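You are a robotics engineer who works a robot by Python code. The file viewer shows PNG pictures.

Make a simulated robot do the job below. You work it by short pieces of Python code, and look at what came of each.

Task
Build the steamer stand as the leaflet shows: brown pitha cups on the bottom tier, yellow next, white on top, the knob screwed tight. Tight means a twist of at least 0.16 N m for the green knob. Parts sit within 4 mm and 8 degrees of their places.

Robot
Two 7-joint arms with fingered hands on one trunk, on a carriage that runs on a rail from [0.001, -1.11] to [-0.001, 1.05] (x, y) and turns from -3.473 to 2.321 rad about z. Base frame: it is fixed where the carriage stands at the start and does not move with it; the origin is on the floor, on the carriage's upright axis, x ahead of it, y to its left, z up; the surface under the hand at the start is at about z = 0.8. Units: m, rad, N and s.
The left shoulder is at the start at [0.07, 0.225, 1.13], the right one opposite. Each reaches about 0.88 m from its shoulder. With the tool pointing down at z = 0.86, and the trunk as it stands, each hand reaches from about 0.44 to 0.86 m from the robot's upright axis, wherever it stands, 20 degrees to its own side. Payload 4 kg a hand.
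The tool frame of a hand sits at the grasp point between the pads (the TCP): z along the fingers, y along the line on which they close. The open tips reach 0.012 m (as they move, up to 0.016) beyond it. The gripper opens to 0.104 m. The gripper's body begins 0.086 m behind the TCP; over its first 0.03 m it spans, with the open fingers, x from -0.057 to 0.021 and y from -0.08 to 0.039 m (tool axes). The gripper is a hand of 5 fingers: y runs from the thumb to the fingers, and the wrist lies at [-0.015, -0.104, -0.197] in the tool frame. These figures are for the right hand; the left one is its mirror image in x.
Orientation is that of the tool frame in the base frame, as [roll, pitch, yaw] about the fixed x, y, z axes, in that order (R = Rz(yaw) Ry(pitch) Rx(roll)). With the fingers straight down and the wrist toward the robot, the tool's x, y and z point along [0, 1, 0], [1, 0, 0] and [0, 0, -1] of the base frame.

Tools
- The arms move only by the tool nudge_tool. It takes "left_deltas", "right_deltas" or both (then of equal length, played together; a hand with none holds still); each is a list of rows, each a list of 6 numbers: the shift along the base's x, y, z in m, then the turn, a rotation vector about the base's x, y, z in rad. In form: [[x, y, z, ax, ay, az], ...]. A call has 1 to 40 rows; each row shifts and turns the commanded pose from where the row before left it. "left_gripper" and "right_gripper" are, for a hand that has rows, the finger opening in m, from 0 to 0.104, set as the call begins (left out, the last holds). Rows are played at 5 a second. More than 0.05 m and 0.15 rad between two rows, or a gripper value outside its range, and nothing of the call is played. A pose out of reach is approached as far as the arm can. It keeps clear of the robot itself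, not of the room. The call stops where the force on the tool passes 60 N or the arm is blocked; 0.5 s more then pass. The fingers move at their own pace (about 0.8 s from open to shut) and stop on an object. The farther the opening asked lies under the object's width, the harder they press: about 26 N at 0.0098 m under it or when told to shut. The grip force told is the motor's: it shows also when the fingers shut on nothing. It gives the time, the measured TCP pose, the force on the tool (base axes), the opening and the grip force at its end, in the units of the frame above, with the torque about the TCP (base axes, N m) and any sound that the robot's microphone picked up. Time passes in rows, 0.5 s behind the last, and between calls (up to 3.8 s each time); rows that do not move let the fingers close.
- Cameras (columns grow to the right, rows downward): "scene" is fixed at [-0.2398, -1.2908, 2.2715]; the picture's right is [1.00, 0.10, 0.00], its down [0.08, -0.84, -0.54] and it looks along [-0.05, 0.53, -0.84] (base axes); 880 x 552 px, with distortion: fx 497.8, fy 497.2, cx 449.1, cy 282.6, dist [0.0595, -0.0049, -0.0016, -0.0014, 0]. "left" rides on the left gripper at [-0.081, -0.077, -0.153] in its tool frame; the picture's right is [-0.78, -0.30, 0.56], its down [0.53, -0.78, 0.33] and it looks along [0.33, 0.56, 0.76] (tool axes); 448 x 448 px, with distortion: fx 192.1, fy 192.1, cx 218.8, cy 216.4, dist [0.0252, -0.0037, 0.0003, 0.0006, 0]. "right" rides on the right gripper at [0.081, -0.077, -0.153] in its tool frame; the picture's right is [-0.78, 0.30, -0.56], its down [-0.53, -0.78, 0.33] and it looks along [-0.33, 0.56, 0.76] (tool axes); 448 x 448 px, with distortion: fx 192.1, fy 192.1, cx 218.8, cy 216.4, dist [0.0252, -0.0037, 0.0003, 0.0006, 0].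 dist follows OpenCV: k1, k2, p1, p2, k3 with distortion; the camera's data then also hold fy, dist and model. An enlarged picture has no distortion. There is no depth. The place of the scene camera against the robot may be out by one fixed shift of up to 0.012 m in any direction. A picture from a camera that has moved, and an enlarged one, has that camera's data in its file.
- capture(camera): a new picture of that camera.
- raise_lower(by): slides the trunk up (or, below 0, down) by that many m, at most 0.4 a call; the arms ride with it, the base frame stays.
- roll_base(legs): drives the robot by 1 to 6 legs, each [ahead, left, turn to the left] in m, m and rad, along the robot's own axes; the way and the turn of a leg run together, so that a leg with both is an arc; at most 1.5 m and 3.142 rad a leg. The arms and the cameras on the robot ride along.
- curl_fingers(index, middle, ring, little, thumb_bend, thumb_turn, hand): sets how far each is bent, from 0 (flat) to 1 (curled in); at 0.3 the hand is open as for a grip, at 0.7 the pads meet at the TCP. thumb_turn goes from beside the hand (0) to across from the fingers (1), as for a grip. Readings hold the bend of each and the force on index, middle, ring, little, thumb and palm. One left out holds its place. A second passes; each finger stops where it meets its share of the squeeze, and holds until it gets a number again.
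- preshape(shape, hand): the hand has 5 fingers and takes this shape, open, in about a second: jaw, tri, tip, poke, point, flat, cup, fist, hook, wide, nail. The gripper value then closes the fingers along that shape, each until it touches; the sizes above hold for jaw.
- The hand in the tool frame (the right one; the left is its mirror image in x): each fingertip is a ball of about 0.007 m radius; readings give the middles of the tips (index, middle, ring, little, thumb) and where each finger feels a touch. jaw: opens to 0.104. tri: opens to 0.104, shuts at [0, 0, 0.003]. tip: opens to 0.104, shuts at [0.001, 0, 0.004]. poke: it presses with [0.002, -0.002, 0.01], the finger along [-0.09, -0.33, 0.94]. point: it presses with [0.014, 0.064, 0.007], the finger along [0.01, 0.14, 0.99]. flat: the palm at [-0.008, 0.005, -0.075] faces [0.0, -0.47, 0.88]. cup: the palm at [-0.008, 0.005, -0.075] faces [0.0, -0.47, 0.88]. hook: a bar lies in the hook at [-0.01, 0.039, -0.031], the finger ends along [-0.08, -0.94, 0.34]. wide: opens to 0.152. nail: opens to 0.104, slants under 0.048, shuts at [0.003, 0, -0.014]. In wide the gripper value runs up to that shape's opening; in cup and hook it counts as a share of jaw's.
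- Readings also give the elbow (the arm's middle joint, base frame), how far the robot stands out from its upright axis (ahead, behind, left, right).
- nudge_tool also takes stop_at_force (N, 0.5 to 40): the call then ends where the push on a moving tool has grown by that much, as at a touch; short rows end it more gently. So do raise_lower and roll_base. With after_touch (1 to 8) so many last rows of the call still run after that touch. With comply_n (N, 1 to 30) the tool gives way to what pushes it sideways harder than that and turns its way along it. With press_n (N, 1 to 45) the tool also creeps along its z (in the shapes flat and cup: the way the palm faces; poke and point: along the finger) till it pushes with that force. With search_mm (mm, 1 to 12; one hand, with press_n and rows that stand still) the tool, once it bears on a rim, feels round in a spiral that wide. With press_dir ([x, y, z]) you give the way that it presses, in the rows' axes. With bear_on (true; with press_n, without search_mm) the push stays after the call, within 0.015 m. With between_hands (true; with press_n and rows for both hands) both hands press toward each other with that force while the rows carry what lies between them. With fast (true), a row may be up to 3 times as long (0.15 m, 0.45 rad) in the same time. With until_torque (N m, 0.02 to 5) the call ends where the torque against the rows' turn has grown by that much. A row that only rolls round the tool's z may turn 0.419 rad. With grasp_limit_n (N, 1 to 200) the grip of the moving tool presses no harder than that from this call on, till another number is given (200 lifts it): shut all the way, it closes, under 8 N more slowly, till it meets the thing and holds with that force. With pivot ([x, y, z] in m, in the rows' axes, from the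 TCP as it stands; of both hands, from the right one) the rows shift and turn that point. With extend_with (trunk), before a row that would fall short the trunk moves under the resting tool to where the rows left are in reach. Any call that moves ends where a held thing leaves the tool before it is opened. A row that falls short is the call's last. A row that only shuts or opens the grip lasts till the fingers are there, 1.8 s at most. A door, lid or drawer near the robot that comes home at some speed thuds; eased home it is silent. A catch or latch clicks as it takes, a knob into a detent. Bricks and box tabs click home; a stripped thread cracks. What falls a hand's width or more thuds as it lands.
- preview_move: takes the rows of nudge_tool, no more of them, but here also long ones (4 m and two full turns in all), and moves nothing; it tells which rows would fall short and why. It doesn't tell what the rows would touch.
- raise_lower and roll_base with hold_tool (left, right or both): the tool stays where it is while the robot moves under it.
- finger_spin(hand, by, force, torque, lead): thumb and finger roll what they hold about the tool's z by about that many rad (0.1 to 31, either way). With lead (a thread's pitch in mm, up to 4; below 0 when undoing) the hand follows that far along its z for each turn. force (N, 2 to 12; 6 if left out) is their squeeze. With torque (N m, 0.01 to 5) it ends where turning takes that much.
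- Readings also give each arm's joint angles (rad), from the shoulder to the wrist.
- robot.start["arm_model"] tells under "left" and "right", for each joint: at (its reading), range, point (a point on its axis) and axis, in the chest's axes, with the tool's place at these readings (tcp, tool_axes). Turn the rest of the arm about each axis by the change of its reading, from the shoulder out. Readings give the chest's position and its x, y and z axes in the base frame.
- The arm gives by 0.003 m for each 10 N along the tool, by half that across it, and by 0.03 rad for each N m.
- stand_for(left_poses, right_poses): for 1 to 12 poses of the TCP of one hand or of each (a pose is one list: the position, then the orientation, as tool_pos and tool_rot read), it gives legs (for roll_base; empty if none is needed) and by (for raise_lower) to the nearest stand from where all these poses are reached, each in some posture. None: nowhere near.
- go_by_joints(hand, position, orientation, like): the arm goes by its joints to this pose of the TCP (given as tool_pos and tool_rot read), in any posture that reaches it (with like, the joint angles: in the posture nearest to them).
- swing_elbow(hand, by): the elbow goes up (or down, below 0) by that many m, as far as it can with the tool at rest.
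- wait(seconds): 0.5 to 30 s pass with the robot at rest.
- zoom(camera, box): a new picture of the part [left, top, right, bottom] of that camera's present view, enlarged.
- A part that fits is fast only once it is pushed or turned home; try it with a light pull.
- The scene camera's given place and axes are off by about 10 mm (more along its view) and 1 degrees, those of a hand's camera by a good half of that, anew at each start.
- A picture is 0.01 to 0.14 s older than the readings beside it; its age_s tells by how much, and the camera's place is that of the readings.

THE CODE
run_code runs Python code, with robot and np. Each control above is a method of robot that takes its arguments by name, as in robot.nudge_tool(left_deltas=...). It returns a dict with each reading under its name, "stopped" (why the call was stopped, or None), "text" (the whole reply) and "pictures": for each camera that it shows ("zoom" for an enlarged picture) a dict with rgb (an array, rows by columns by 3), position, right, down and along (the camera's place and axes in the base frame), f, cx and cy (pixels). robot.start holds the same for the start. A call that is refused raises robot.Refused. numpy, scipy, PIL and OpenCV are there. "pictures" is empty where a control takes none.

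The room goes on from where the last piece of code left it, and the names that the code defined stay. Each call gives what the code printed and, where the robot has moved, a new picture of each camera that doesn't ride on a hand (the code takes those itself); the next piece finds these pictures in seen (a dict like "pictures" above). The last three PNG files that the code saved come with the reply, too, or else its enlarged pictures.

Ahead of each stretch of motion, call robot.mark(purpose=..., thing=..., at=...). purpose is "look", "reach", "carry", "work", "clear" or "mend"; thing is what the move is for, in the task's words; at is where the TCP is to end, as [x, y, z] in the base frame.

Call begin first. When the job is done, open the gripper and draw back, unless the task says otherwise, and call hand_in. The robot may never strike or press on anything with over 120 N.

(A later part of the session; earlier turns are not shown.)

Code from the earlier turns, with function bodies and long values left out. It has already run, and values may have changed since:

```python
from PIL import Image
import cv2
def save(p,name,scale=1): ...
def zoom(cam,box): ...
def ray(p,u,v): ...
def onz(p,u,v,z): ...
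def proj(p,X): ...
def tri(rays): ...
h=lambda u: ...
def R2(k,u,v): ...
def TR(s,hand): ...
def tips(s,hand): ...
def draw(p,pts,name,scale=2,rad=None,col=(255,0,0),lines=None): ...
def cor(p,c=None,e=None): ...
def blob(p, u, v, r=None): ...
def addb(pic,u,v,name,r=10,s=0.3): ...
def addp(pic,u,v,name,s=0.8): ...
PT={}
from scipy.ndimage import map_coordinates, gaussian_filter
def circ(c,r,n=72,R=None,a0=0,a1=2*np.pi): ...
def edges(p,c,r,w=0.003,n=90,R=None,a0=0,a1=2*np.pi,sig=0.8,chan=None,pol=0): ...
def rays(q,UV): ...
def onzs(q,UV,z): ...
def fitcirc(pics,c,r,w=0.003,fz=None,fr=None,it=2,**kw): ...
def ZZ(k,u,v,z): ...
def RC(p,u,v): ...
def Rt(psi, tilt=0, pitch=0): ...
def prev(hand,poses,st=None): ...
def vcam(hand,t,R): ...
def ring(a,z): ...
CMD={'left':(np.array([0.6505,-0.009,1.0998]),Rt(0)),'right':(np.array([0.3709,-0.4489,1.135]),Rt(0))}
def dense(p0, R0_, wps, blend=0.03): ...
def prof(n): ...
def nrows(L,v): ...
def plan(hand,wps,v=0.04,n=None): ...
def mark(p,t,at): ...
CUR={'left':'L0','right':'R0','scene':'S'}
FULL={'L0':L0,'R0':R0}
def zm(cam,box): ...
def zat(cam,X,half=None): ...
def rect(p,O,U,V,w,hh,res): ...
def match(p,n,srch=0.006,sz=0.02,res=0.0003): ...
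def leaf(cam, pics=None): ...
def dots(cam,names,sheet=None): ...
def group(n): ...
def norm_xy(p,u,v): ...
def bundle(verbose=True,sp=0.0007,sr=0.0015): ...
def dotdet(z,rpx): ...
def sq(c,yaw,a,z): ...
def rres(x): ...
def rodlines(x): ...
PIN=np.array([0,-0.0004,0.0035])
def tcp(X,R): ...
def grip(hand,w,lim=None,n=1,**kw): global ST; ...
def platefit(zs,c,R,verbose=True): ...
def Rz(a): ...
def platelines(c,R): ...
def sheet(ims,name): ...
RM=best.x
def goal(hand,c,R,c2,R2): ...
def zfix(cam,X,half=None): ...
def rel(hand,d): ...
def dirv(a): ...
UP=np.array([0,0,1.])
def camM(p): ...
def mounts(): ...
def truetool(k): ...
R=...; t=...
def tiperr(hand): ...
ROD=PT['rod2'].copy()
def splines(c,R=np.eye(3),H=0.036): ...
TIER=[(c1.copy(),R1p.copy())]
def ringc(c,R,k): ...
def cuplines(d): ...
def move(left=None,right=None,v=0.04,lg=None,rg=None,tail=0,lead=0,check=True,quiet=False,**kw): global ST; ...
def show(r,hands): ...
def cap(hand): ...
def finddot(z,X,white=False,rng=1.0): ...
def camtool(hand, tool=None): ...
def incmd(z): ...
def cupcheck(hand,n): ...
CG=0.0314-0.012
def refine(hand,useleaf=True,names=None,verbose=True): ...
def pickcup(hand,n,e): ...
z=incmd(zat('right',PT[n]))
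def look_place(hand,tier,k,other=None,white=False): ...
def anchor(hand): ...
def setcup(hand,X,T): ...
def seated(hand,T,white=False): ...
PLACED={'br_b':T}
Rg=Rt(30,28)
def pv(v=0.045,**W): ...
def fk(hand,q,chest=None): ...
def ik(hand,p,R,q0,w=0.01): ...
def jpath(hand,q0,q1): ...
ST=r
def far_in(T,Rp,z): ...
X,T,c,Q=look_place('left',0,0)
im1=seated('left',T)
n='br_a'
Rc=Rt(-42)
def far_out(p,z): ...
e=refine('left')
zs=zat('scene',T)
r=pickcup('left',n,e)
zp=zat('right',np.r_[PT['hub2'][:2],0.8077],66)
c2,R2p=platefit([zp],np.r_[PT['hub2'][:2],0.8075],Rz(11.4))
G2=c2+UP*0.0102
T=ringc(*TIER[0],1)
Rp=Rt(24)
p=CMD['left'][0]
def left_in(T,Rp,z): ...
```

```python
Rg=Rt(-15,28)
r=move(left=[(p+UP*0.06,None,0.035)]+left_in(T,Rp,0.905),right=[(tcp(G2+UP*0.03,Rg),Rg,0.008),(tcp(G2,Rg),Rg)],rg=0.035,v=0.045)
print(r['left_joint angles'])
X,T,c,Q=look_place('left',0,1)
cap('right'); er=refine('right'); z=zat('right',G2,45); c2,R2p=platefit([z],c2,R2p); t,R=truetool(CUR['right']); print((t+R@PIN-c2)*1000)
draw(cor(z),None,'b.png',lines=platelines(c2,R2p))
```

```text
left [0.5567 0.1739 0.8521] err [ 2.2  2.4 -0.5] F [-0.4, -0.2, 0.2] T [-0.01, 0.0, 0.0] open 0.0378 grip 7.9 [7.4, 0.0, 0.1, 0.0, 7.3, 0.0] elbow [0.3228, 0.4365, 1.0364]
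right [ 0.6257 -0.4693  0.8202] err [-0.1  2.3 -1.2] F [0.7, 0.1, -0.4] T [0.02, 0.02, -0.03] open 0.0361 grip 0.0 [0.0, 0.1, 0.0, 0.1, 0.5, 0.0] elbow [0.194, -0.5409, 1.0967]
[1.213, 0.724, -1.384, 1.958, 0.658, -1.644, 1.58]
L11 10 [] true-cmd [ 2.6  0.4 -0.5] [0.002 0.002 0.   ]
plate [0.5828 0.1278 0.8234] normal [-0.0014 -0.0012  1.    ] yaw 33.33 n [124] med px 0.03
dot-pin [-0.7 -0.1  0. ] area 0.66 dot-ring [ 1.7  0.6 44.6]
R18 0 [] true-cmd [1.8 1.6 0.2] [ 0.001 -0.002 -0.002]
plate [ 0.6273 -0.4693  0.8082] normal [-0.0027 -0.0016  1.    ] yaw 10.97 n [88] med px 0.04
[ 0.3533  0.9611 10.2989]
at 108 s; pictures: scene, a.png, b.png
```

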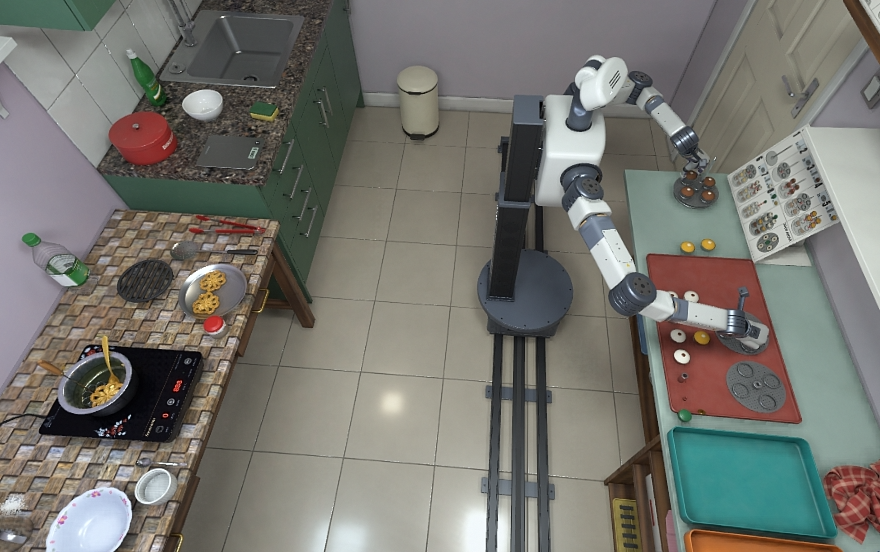

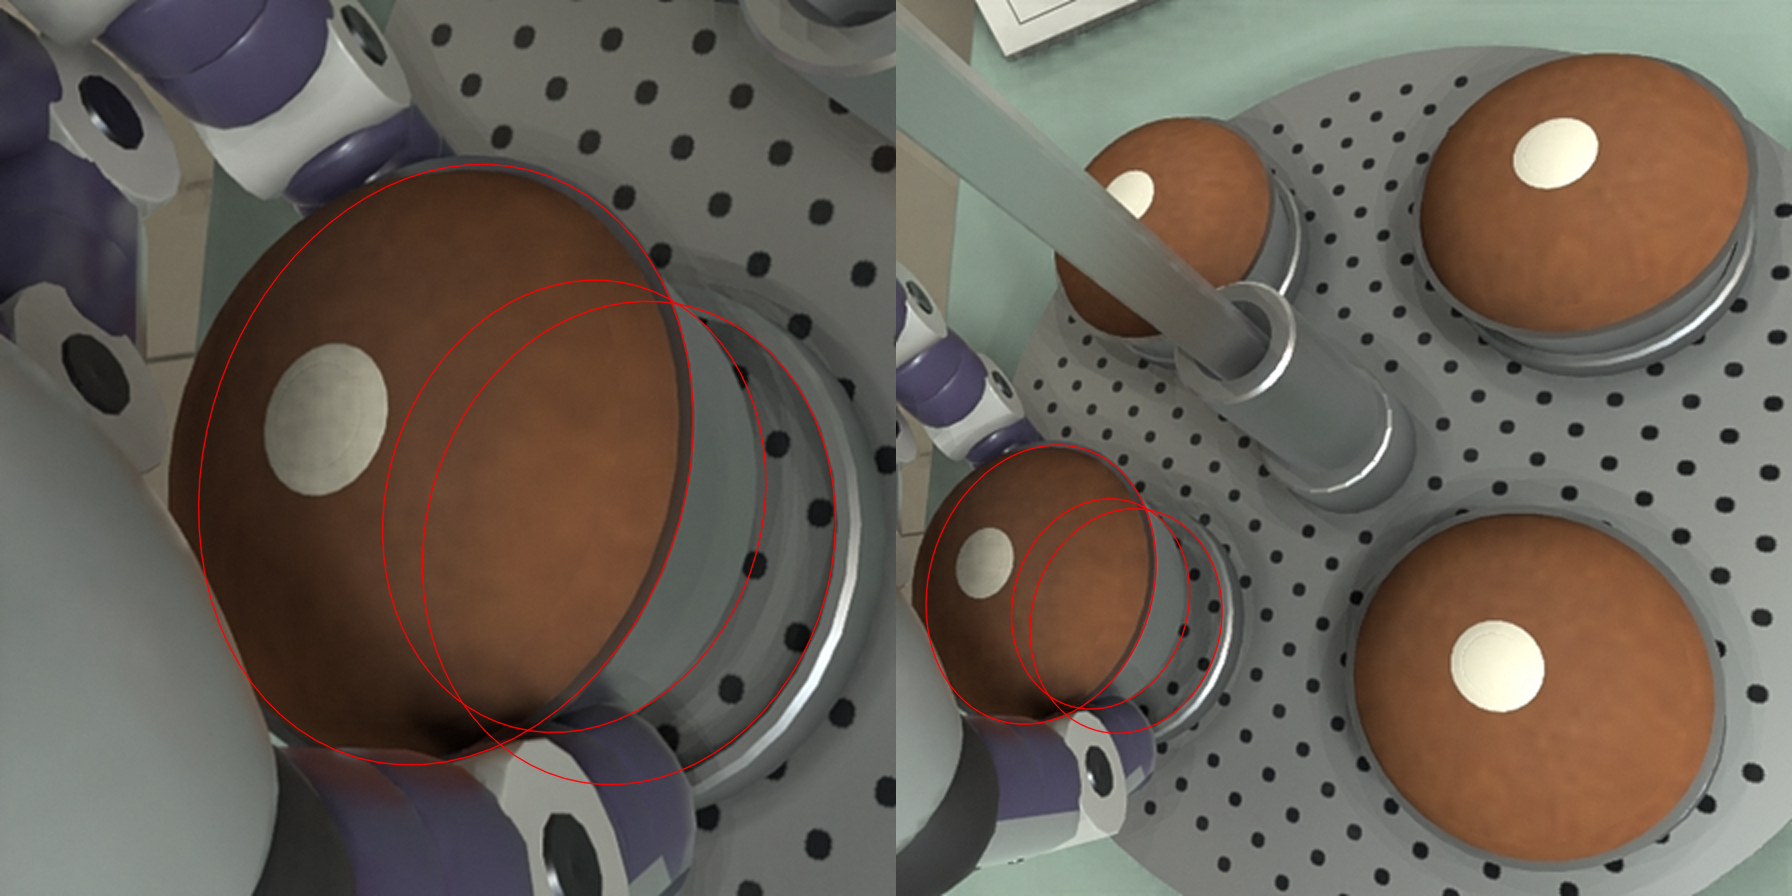

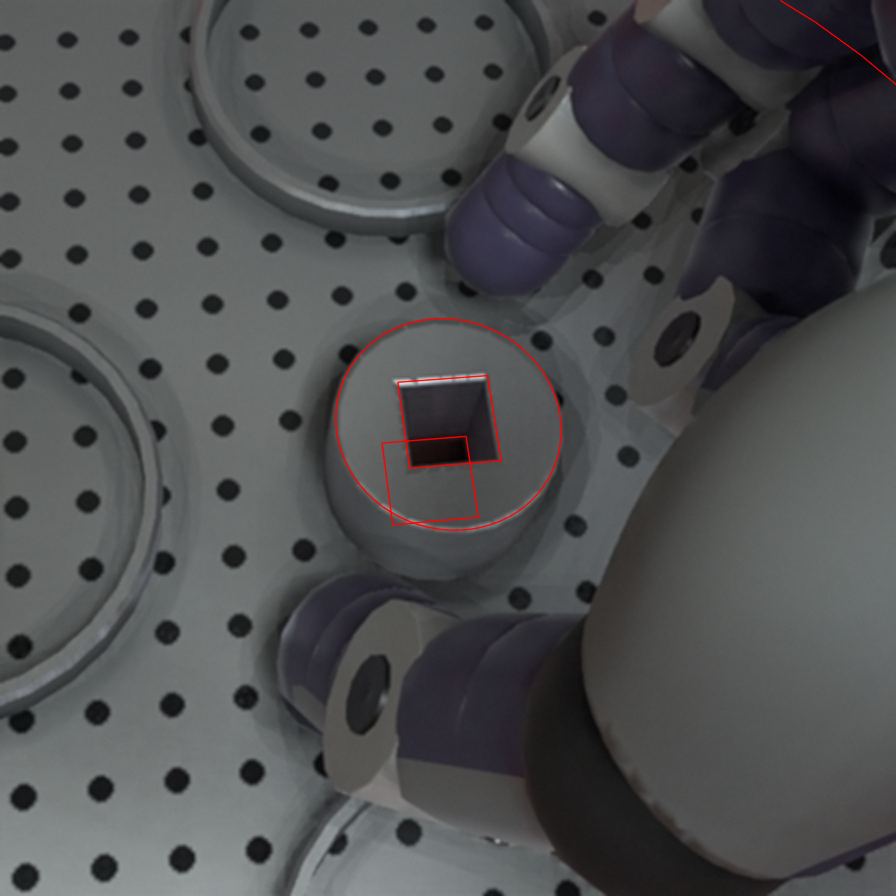

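```python
def finddot(z,X,white=False,rng=1.0):
    q=cor(z); uv=proj(q,X)[0]; rr=0.0055*q['f']/((X-q['position'])@q['along'])
    f=z['rgb'].astype(np.float32); ch=-f[...,1] if white else f[...,2]
    sc=gaussian_filter(ch,rr/3); ch=gaussian_filter(ch,1.0)
    yy,xx=np.mgrid[:f.shape[0],:f.shape[1]]
    j,i=np.unravel_index(np.where(np.hypot(xx-uv[0],yy-uv[1])<rr*rng,sc,-1e9).argmax(),sc.shape)
    for it in range(2):
        d=np.hypot(xx-i,yy-j); hi=np.percentile(ch[d<rr*0.5],25); lo=np.percentile(ch[(d>rr*1.4)&(d<rr*1.9)],75)
        m=((ch>(hi+lo)/2)&(d<rr*2)).astype(np.uint8); lab=cv2.connectedComponents(m)[1]; m=lab==lab[int(round(j)),int(round(i))]
        i,j=xx[m].mean(),yy[m].mean()
    return i,j,m.sum()/(np.pi*rr*rr)
X,T,c,Q=look_place('left',0,1)
r=setcup('left',X,T); PLACED['br_a']=T
im1=seated('left',T)
for psi,pit,t in [(-44,14,[0.53,0.30,0.85]),(-40,14,[0.53,0.29,0.85]),(-35,14,[0.53,0.29,0.85])]:
    q=vcam('left',np.array(t),Rt(psi,0,pit)); print(psi,pit,q['position'],proj(q,[ROD,ROD+[0,0,0.05],[ROD[0],ROD[1],0.81],[0.755,-0.143,0.868]]).round().tolist(),ik('left',np.array(t),Rt(psi,0,pit),np.array(ST['left_joint angles']))[0])
Image.fromarray(im1).save('b.png')
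```

```text
L12 10 [] true-cmd [ 2.5  0.4 -0.4] [0.002 0.002 0.001]
plate [0.5828 0.1278 0.8234] normal [-0.0016 -0.0012  1.    ] yaw 33.34 n [125] med px 0.03
dot-pin [-0.6  0.9  0. ] area 0.82 dot-ring [ 1.8  1.6 44.6]
left [0.5541 0.1696 0.8379] err [-1.2 -0.7 -0.7] F [-0.1, -0.5, 0.5] T [0.0, 0.03, 0.04] open 0.0377 grip 8.2 [7.5, 0.0, 0.0, 0.0, 7.4, 0.0] elbow [0.3205, 0.4308, 1.0339]
-44 14 [0.3936 0.3204 0.9803] [[174.0, 12.0], [126.0, -65.0], [261.0, 152.0], [236.0, 56.0]] [ 0.7829  1.3207 -1.0008  1.8633  1.7126 -0.5911 -0.4803]
-40 14 [0.3925 0.3008 0.9803] [[176.0, 8.0], [125.0, -76.0], [266.0, 154.0], [247.0, 47.0]] [ 0.9391  1.3367 -1.1956  1.9182  1.5526 -0.5141 -0.2505]
-35 14 [0.3921 0.2888 0.9803] [[187.0, -6.0], [134.0, -99.0], [275.0, 151.0], [265.0, 33.0]] [ 1.0781  1.3548 -1.3666  1.9631  1.3504 -0.4649  0.0199]
at 109 s; pictures: scene, a.png, b.png
```

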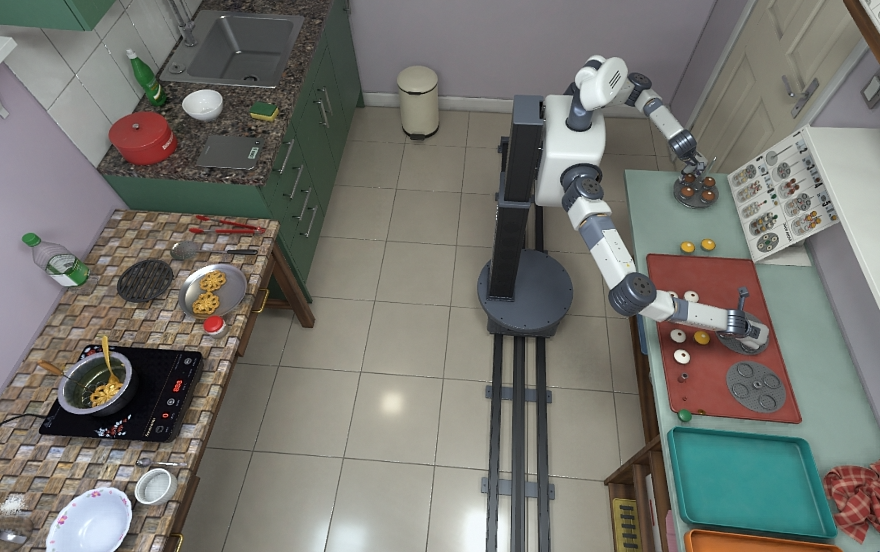

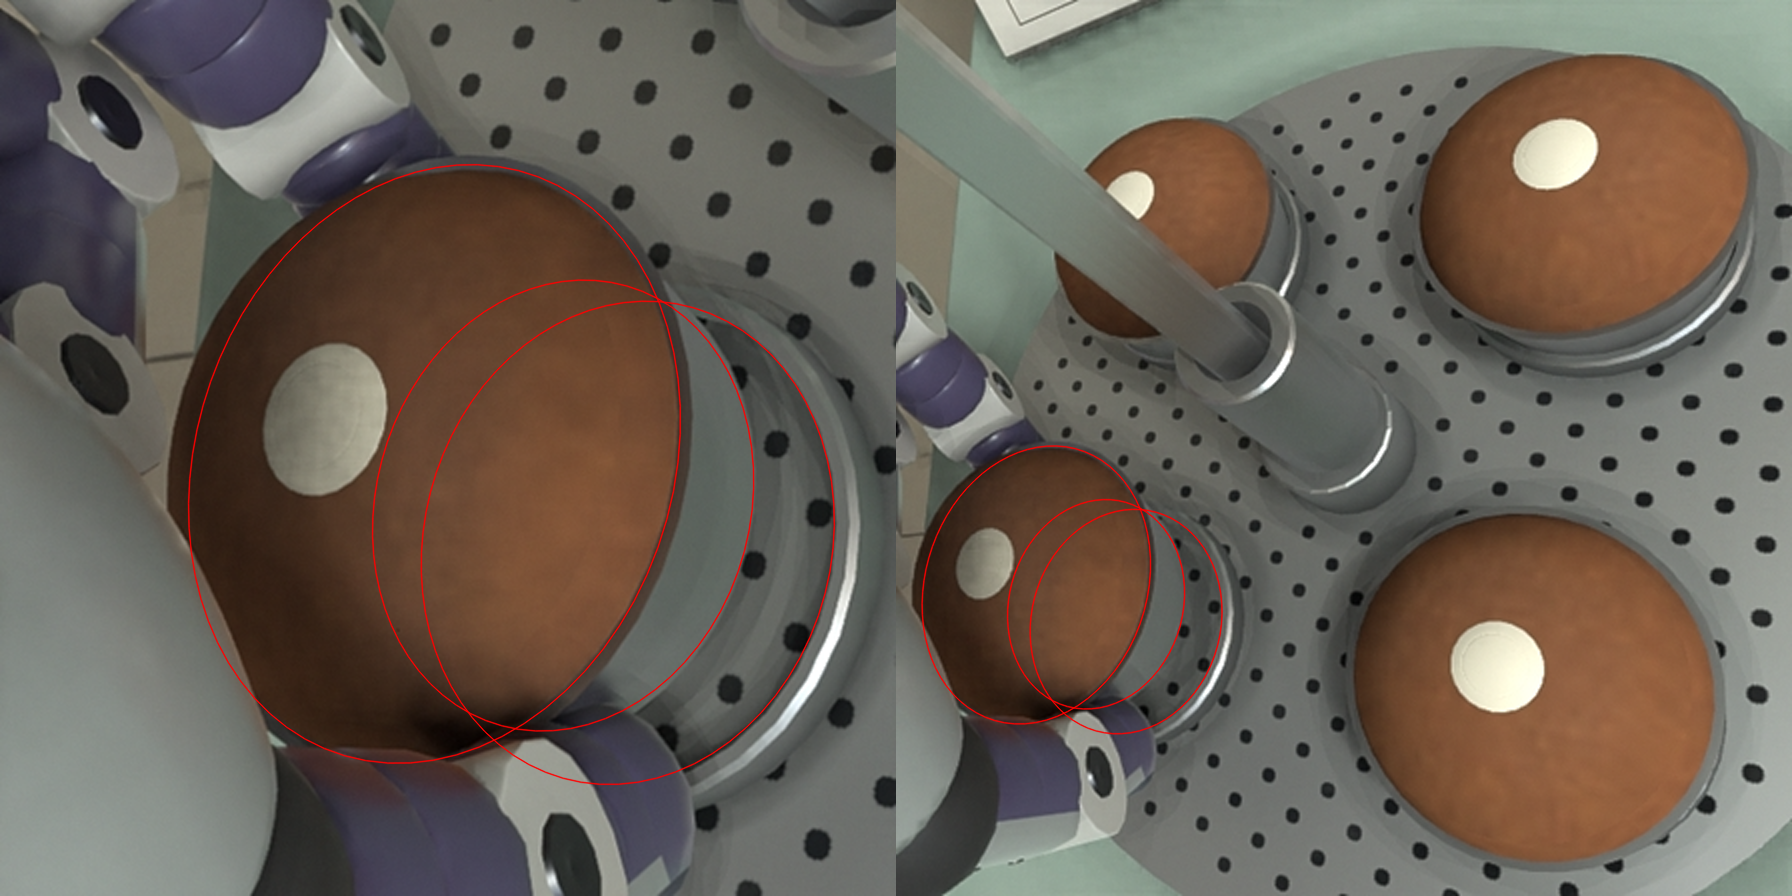

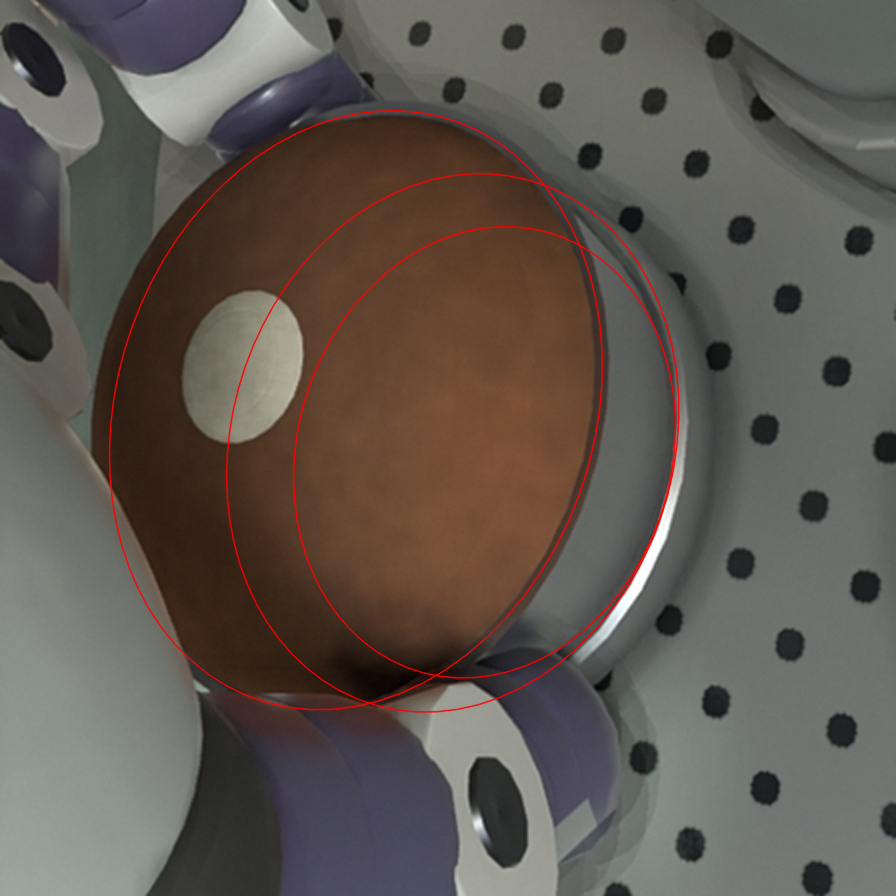

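```python
p=CMD['left'][0].copy()
for psi,pit,t in [(-55,22,[0.52,0.29,0.865]),(-55,20,[0.52,0.29,0.87]),(-60,22,[0.51,0.28,0.87]),(-50,20,[0.52,0.29,0.875])]:
    R_=Rt(psi,0,pit); q=vcam('left',np.array(t),R_); print(psi,pit,q['position'],proj(q,[ROD,ROD+[0,0,0.04],[ROD[0],ROD[1],0.81],[0.755,-0.143,0.868]]).round().tolist(),ik('left',np.array(t),R_,np.array(ST['left_joint angles']))[0])
    print(pv(left=[(p+UP*0.045+dirv(123)*0.005,None,0.02),(p+UP*0.06+dirv(115)*0.08,Rt(0),0.04),(t,R_,0),([0.44,0.17,0.92],Rt(-40),0.06),([0.5,-0.13,0.87],Rt(-40))]))
```

```text
-55 22 [0.3802 0.35   0.9784] [[172.0, 84.0], [146.0, 49.0], [249.0, 184.0], [221.0, 115.0]] [ 0.1998  0.7563  0.0742  1.8063  1.5393 -1.2538 -0.7992]
(24, ['every row is in reach'])
-55 20 [0.3825 0.3467 0.9879] [[171.0, 83.0], [144.0, 48.0], [248.0, 183.0], [218.0, 112.0]] [ 0.2257  0.8074  0.025   1.816   1.544  -1.2376 -0.7574]
(24, ['every row is in reach'])
-60 22 [0.3759 0.3519 0.9834] [[159.0, 104.0], [133.0, 73.0], [237.0, 195.0], [207.0, 130.0]] [ 0.2229  0.7318  0.0811  1.8067  1.5682 -1.3368 -0.843 ]
(24, ['every row is in reach'])
-50 20 [0.3781 0.3345 0.9929] [[182.0, 78.0], [156.0, 42.0], [257.0, 181.0], [231.0, 103.0]] [ 0.187   0.8542  0.0163  1.8769  1.5039 -1.1433 -0.6465]
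(23, ['every row is in reach'])
at 109 s; pictures: scene
```

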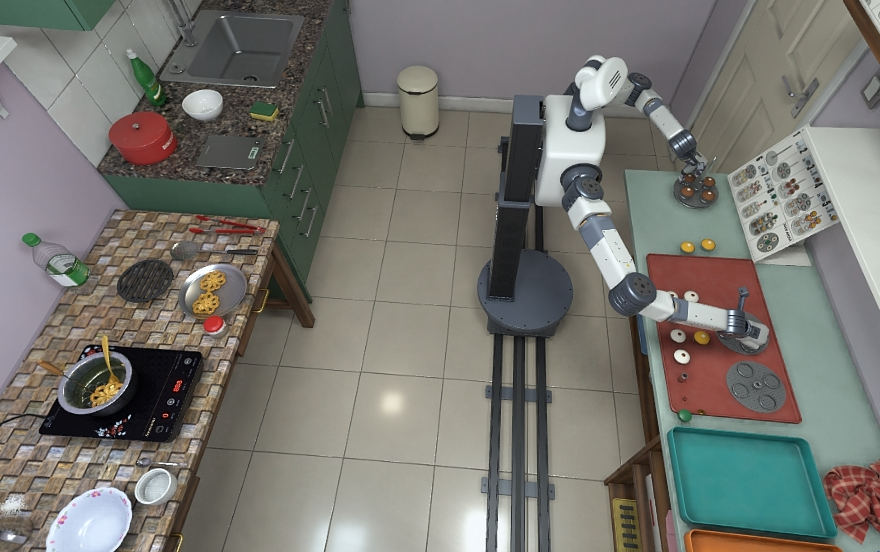

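```python
LREST=(np.array([0.53,0.29,0.865]),Rt(-52,0,21))
def left_out(p): return [(p+UP*0.045+dirv(123)*0.005,None,0.02),(p+UP*0.055+dirv(112)*0.08,Rt(0),0.04),LREST]
mark('clear','brown pitha cup',LREST[0])
r=grip('left',0.058)
r=move(left=left_out(p),v=0.045)
mark('reach','second plate',tcp(G2,Rg))
CMD['right']=(c2+(truetool(CUR['right'])[0]-c2)+(np.array([0.6259,-0.4699,0.8081])-c2),CMD['right'][1])
r=move(right=[rel('right',[-0.0003,-0.0008,0])],v=0.01,rg=0.0,grasp_limit_n=15,tail=3)
print(r['right_fingertips'])
cap('right'); z=incmd(zat('right',G2,70)); c2,R2p=platefit([z],np.array([0.6259,-0.4699,0.8081]),Rz(11.07))
ROD=PT['rod2'].copy(); RYAW=34.8
g=goal('right',c2,R2p,ROD+[0,0,0.008],Rz(RYAW)); print(g[0])
mark('carry','second plate',g[0]-UP*0.124)
p=CMD['right'][0]
r=move(right=[(p+UP*0.07,None,0.04),([0.59,-0.15,1.02],Rt(0,28),0.1),(g[0]+[0,-0.04,0.018],g[1],0.025),g],v=0.04)
def look_plate():
    cap('right'); refine('right'); cap('left'); refine('left')
    t,R=truetool(CUR['right']); c0=t+R@PIN-UP*0.0105
    zp=zat('right',c0,70); c,Q=platefit([zp],c0,Rz(RYAW)); print('plate-rod',((c-ROD)*1000).round(1))
    zl=zat('left',ROD); zs=zat('scene',ROD)
    RM[:2]=ROD[:2]; LN=rodlines(RM)+platelines(c,Q)
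    sheet([draw(cor(zl),None,None,lines=LN),draw(cor(zp),None,None,lines=LN),draw(cor(zl),None,None),draw(cor(zs),None,None,lines=LN)[100:996,430:1326]],'a.png')
    return c,Q
c2,R2p=look_plate()
```

```text
left [0.5542 0.1693 0.8381] err [-1.1 -1.  -0.5] F [0.1, 0.7, 0.2] T [0.0, 0.03, 0.03] open 0.06 grip 0.1 [0.0, 0.0, 0.0, 0.0, 0.1, 0.0] elbow [0.3205, 0.4308, 1.0339]
[0.0003, 0.037, 0.0039] [0.0001, -0.0369, 0.0031]
left [0.5299 0.2894 0.8647] err [-0.1 -0.6 -0.3] F [-0.4, -0.3, 0.3] T [0.0, 0.0, -0.02] open 0.06 grip 0.0 [0.0, 0.0, 0.1, 0.0, 0.1, 0.0] elbow [0.1466, 0.553, 1.0834]
right [ 0.6259 -0.4717  0.8205] err [-0.  -0.3 -1. ] F [-0.1, -0.7, 0.6] T [-0.02, -0.03, -0.05] open 0.0197 grip 14.9 [13.4, 0.0, 0.0, 0.0, 13.6, 0.0] elbow [0.1956, -0.5411, 1.0934]
[[0.0021, 0.0154, 0.0039], [-0.0082, -0.0035, -0.0575], [-0.0248, -0.0059, -0.0636], [-0.0358, -0.0062, -0.0703], [0.0001, -0.0164, 0.0034]]
plate [ 0.6262 -0.4704  0.8086] normal [-0.0006 -0.0014  1.    ] yaw 11.09 n [163] med px 0.02
[0.5832 0.1262 1.0123]
right [0.5825 0.1263 1.0113] err [-0.7  0.1 -1. ] F [0.0, -0.7, -2.1] T [-0.03, -0.01, 0.02] open 0.0197 grip 15.3 [13.3, 0.1, 0.0, 0.0, 13.3, 0.0] elbow [0.3961, -0.2978, 1.1825]
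R20 12 ['y_d'] true-cmd [-0.5 -0.1 -1.3] [-0.001  0.001  0.   ]
L13 27 ['y_c', 'y_d'] true-cmd [-0.9 -0.1 -0.4] [-0.    -0.003 -0.001]
plate [0.5827 0.1272 0.9979] normal [0.0154 0.0034 0.9999] yaw 34.43 n [167] med px 0.04
plate-rod [-0.4 -0.1  6.5]
at 120 s; pictures: scene, a.png
```

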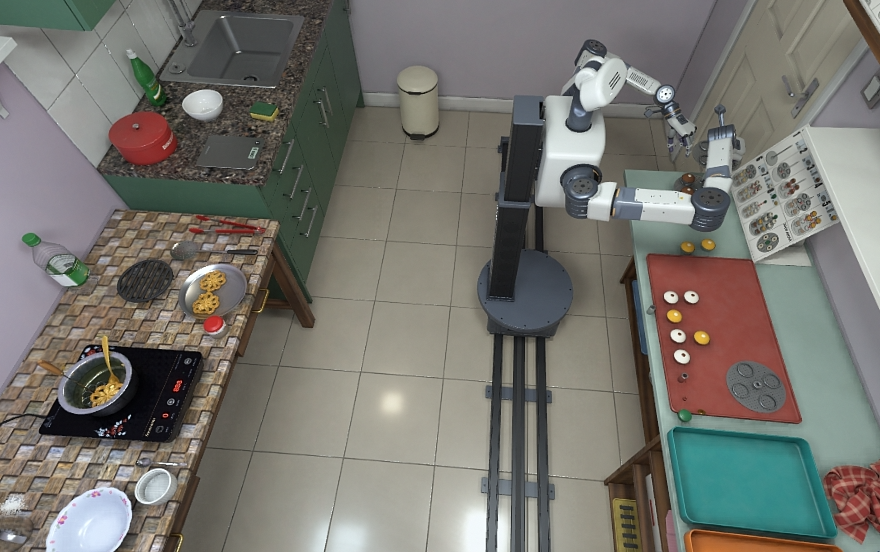

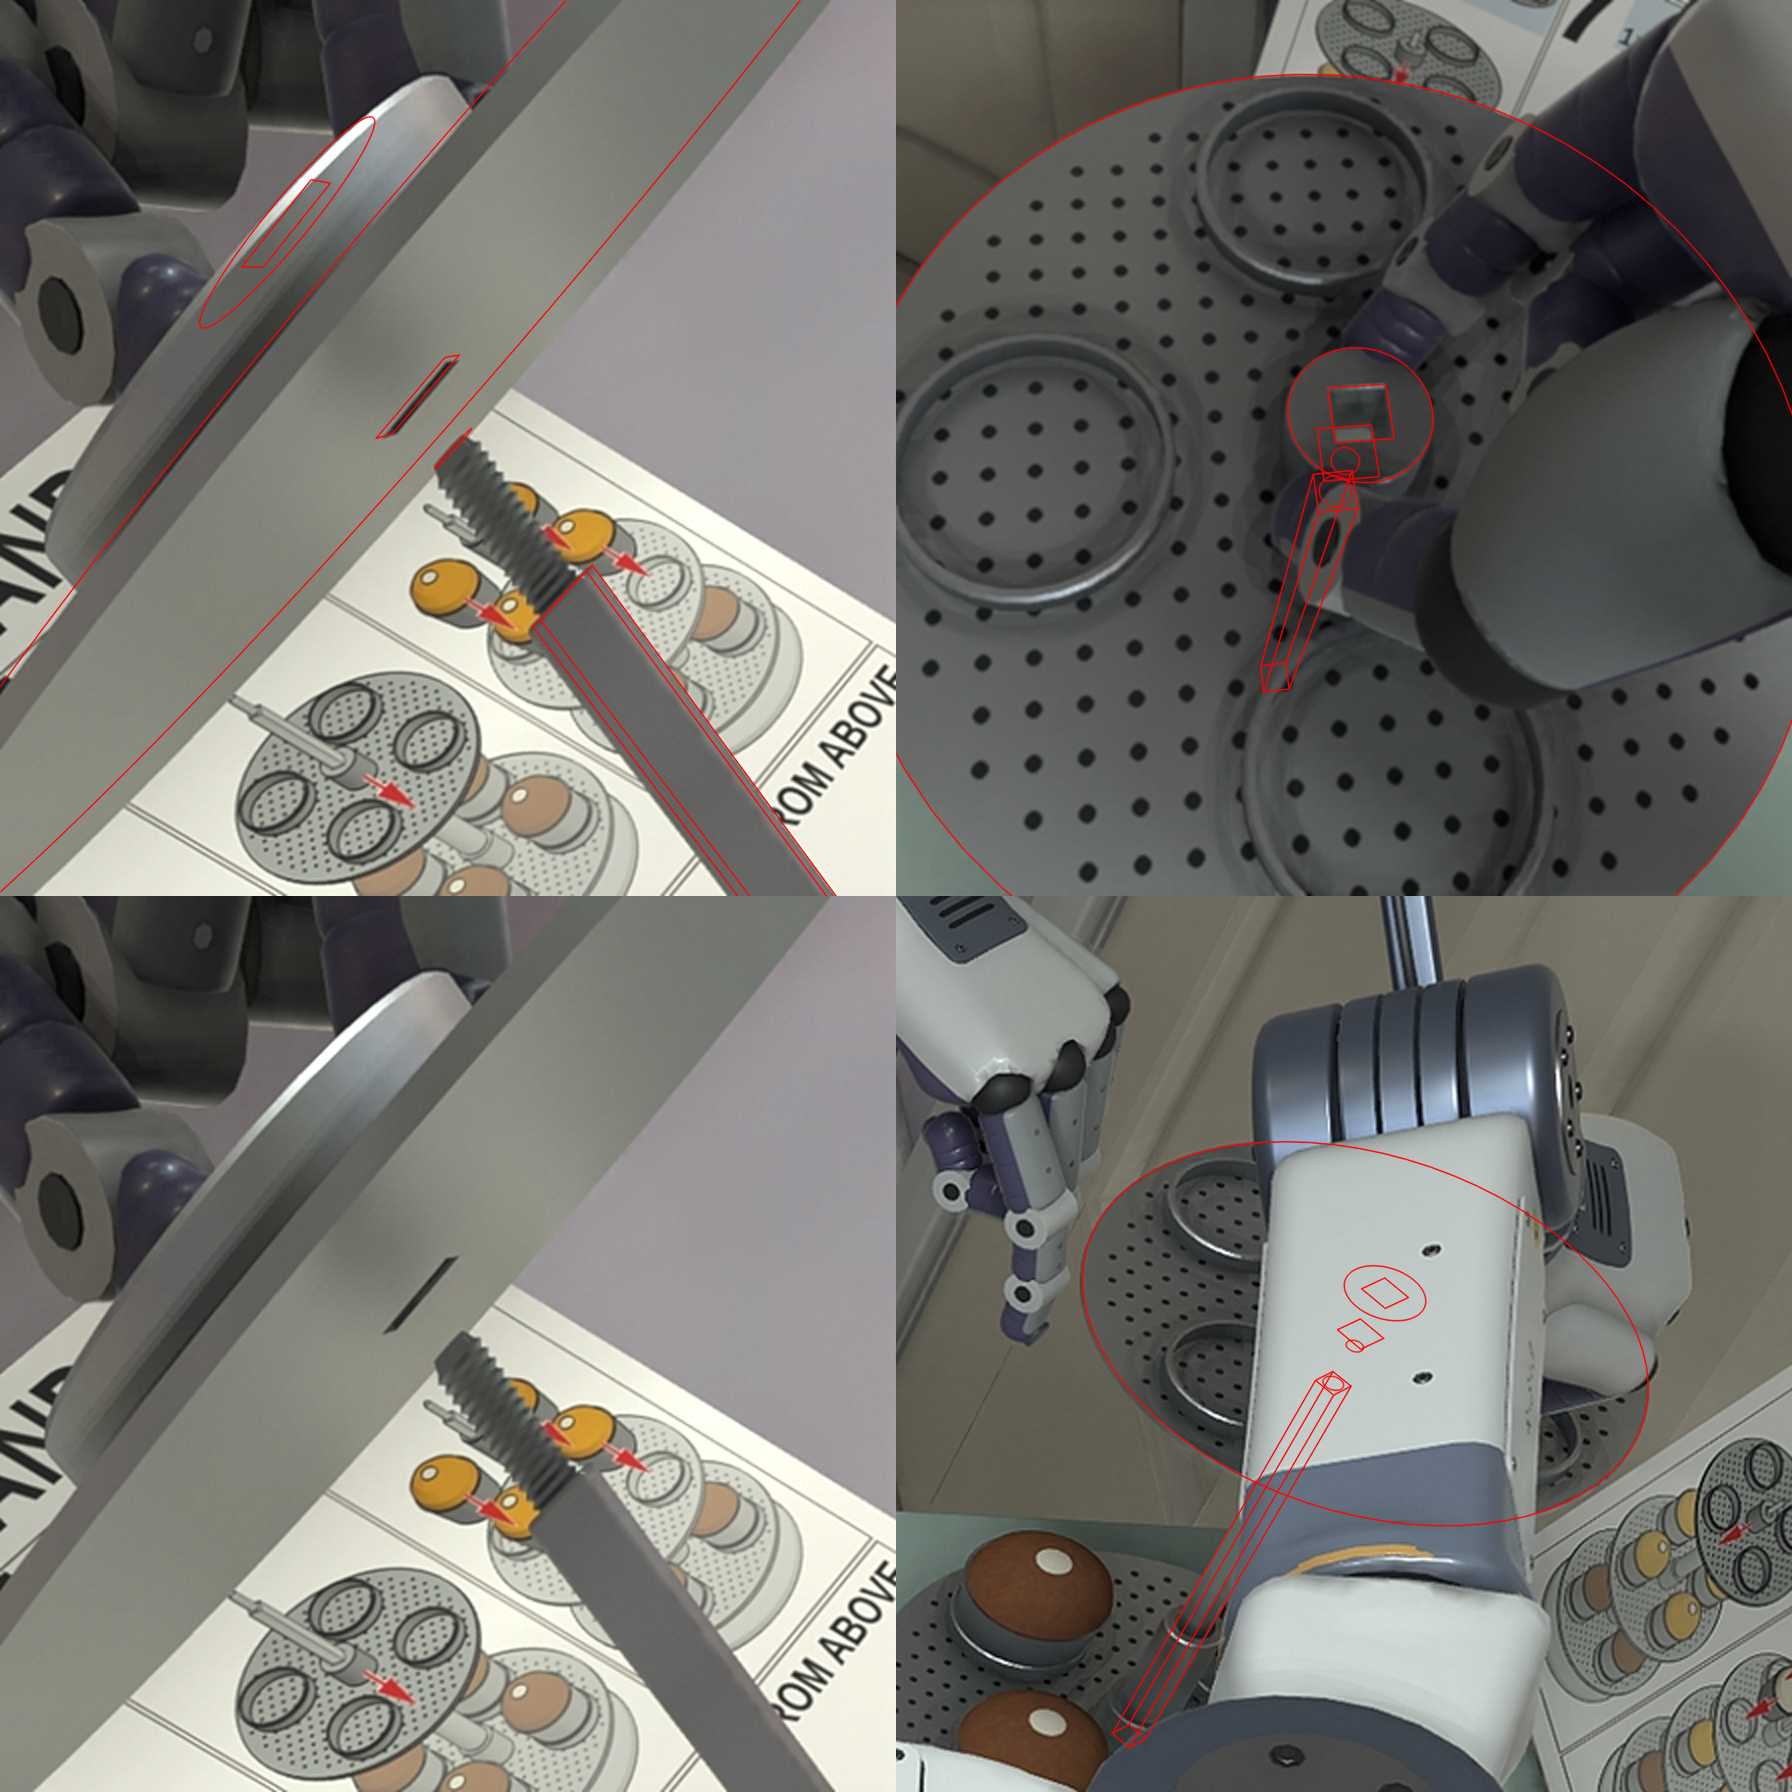

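```python
def slide_plate(c,Q,zt):
    g=goal('right',c,Q,ROD+[-0.0001,0.0001,0.002],Rz(RYAW))
    r=move(right=[(g[0],g[1],0.002),(g[0]+[-0.0002,0.0003,zt-0.0008-(ROD[2]+0.002)],g[1])],v=0.006,stop_at_force=4.0)
    cap('right'); refine('right'); t,R=truetool(CUR['right']); c0=t+R@PIN-UP*0.0105
    zp=zat('right',c0,70); c,Q=platefit([zp],c0,Rz(RYAW)); cap('left'); refine('left'); zl=zat('left',c0,60)
    sheet([draw(cor(zl),None,None),draw(cor(zp),None,None)],'a.png'); return r,c,Q
r,c2,R2p=slide_plate(c2,R2p,0.8753)
```

```text
right [0.5816 0.1262 0.8894] err [-1.5 -0.4  0.5] F [-0.6, 0.1, -2.5] T [0.02, -0.01, -0.01] open 0.0197 grip 14.9 [13.1, 0.1, 0.0, 0.0, 13.4, 0.1] elbow [0.4041, -0.2965, 1.1106]
dropped ['y_c']
R21 16 [] true-cmd [0.5 0.3 0.4] [-0.003 -0.001  0.002]
plate [0.5837 0.128  0.8761] normal [0.0012 0.0016 1.    ] yaw 34.55 n [163] med px 0.03
dropped ['y_d']
L14 15 ['y_c'] true-cmd [-1.1  0.1 -0.2] [-0.    -0.002 -0.001]
at 126 s; pictures: scene, a.png
```

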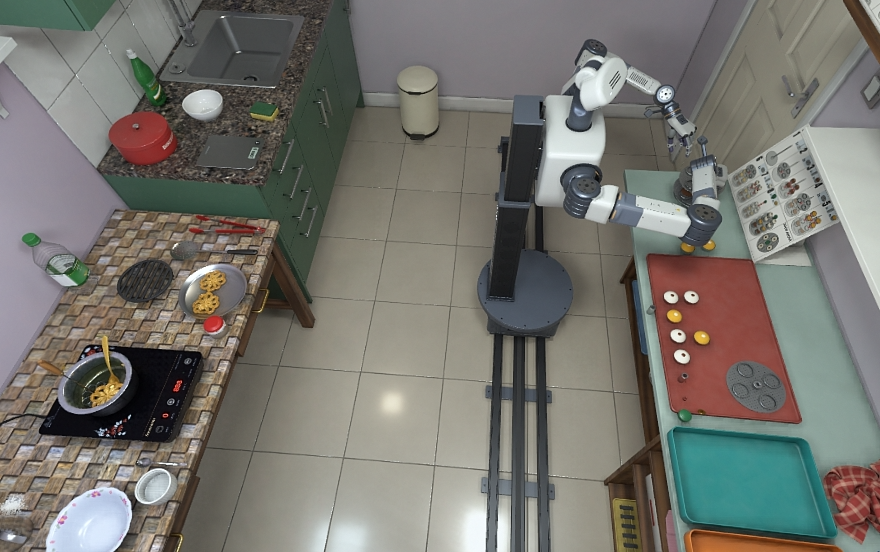

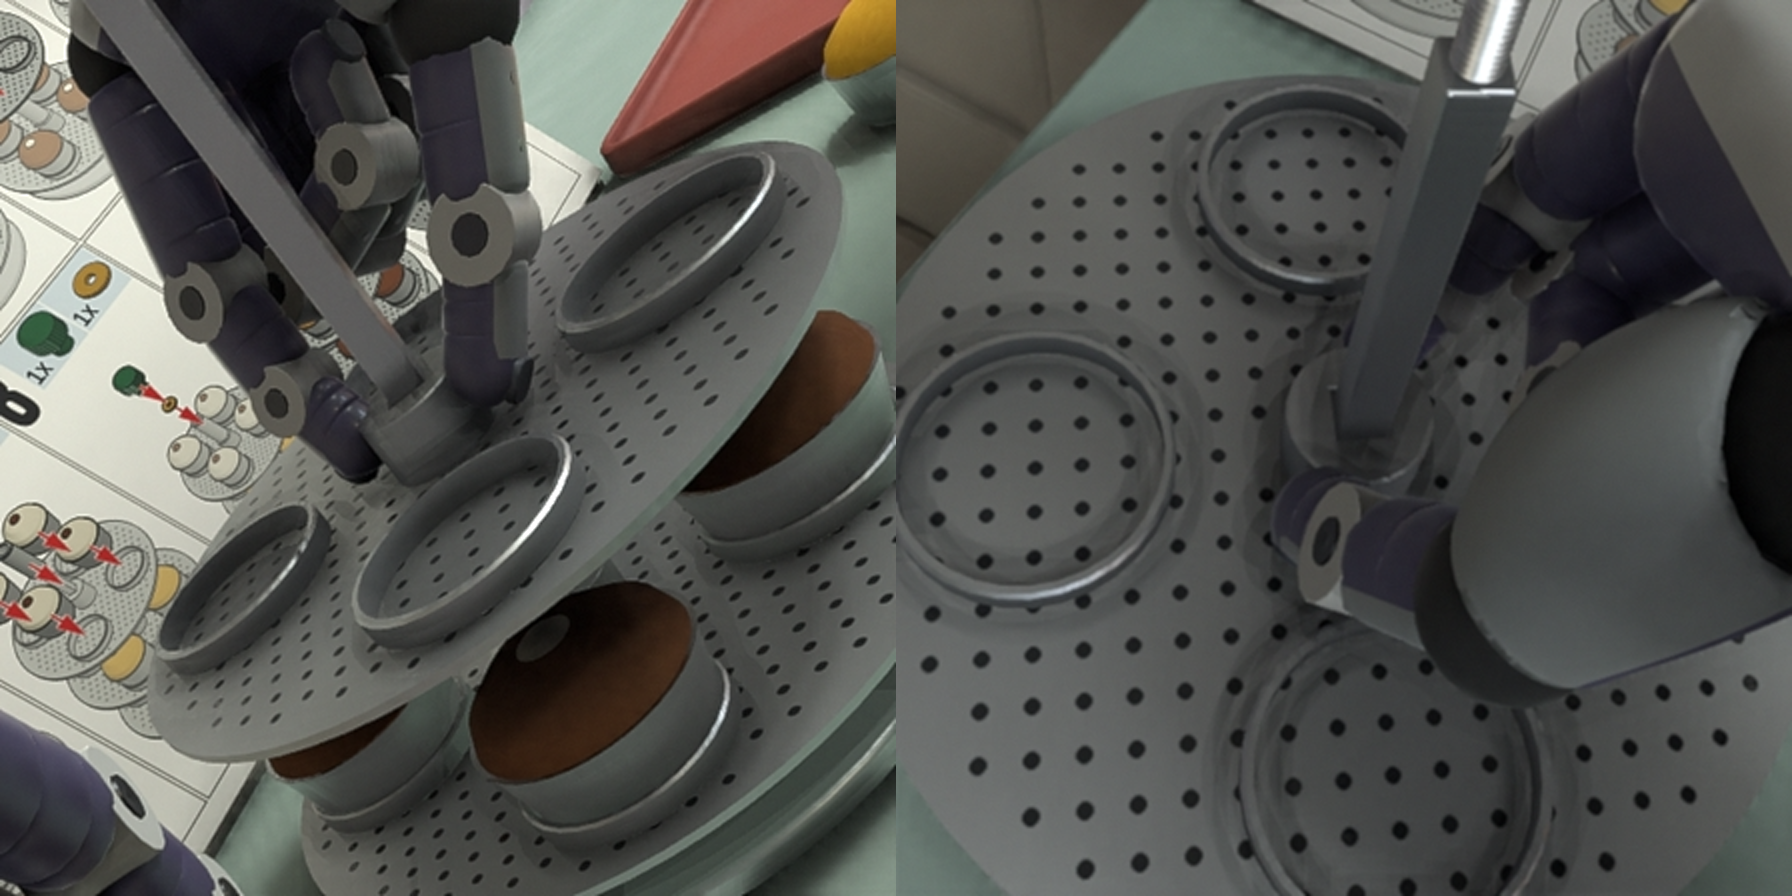

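```python
r=move(right=[rel('right',[0,0,-0.0016])],v=0.002,stop_at_force=4.0,tail=2)
p=CMD['right'][0].copy()
mark('clear','second plate',p+dirv(-81)*0.03+UP*0.04)
r=grip('right',0.031)
zl=zfix('left',c2,60); c2,R2p=platefit([zl],c2,R2p)
Rs=Rt(-10,28); SP=np.r_[PT['sp1'][:2],0.8255]
mark('reach','spacer',tcp(SP,Rs))
r=move(right=[(p+dirv(-81)*0.012+UP*0.03,None,0.02),(p+dirv(-90)*0.10+UP*0.06,Rt(5,28),0.05),([0.38,-0.33,0.92],Rs,0.08),(tcp(SP+UP*0.04,Rs),Rs)],v=0.045)
cap('right'); e=refine('right')
z=zat('right',PT['sp1'],45); c,rr,ee=fitcirc([z],PT['sp1'],0.0061,0.0012,fz=PT['sp1'][2],fr=0.0061,it=3,a0=-1.5,a1=1.5); print(c-PT['sp1'],ee)
zs=zat('scene',c2); c2,R2p=platefit([zs],c2,R2p); TIER.append((c2.copy(),R2p.copy()))
sheet([draw(cor(z),None,None,lines=[circ(PT['sp1'],0.009),circ(PT['sp1'],0.006)]),draw(cor(zs),None,None)[100:996,430:1326]],'a.png')
```

```text
right [0.5814 0.1262 0.8889] err [-1.7 -0.4  1.6] F [-0.1, -0.7, 0.7] T [0.03, -0.01, 0.02] open 0.0197 grip 15.7 [13.5, 0.0, 0.1, 0.1, 14.4, 0.1] elbow [0.4041, -0.2965, 1.1106]
right [0.5828 0.1252 0.8885] err [-0.3 -1.4  1.2] F [-1.1, -0.4, 2.6] T [-0.01, 0.01, -0.04] open 0.0322 grip 0.1 [0.5, 0.0, 0.0, 0.1, 1.3, 0.0] elbow [0.4008, -0.2958, 1.1099]
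[0.0015, 0.0211, 0.0036] [0.001, -0.0233, 0.0022]
plate [0.5829 0.1283 0.8753] normal [-0.0128 -0.003   0.9999] yaw 34.0 n [98] med px 0.05
right [ 0.349  -0.4213  0.8696] err [-1.3 -0.6  1. ] F [0.4, -0.3, -0.1] T [0.01, 0.02, -0.02] open 0.031 grip 0.1 [0.0, 0.1, 0.0, 0.1, 0.0, 0.0] elbow [-0.0827, -0.5284, 1.1199]
dropped ['w_d']
R22 19 ['w_a', 'w_b', 'y_c', 'y_d'] true-cmd [-0.3 -0.2  1. ] [ 0.005 -0.002  0.002]
[0.0002 0.0002 0.    ] 1.2211984210903568e-05
plate [0.5821 0.1256 0.8777] normal [-0.0004  0.0014  1.    ] yaw 33.91 n [246] med px 0.04
at 132 s; pictures: scene, a.png
```

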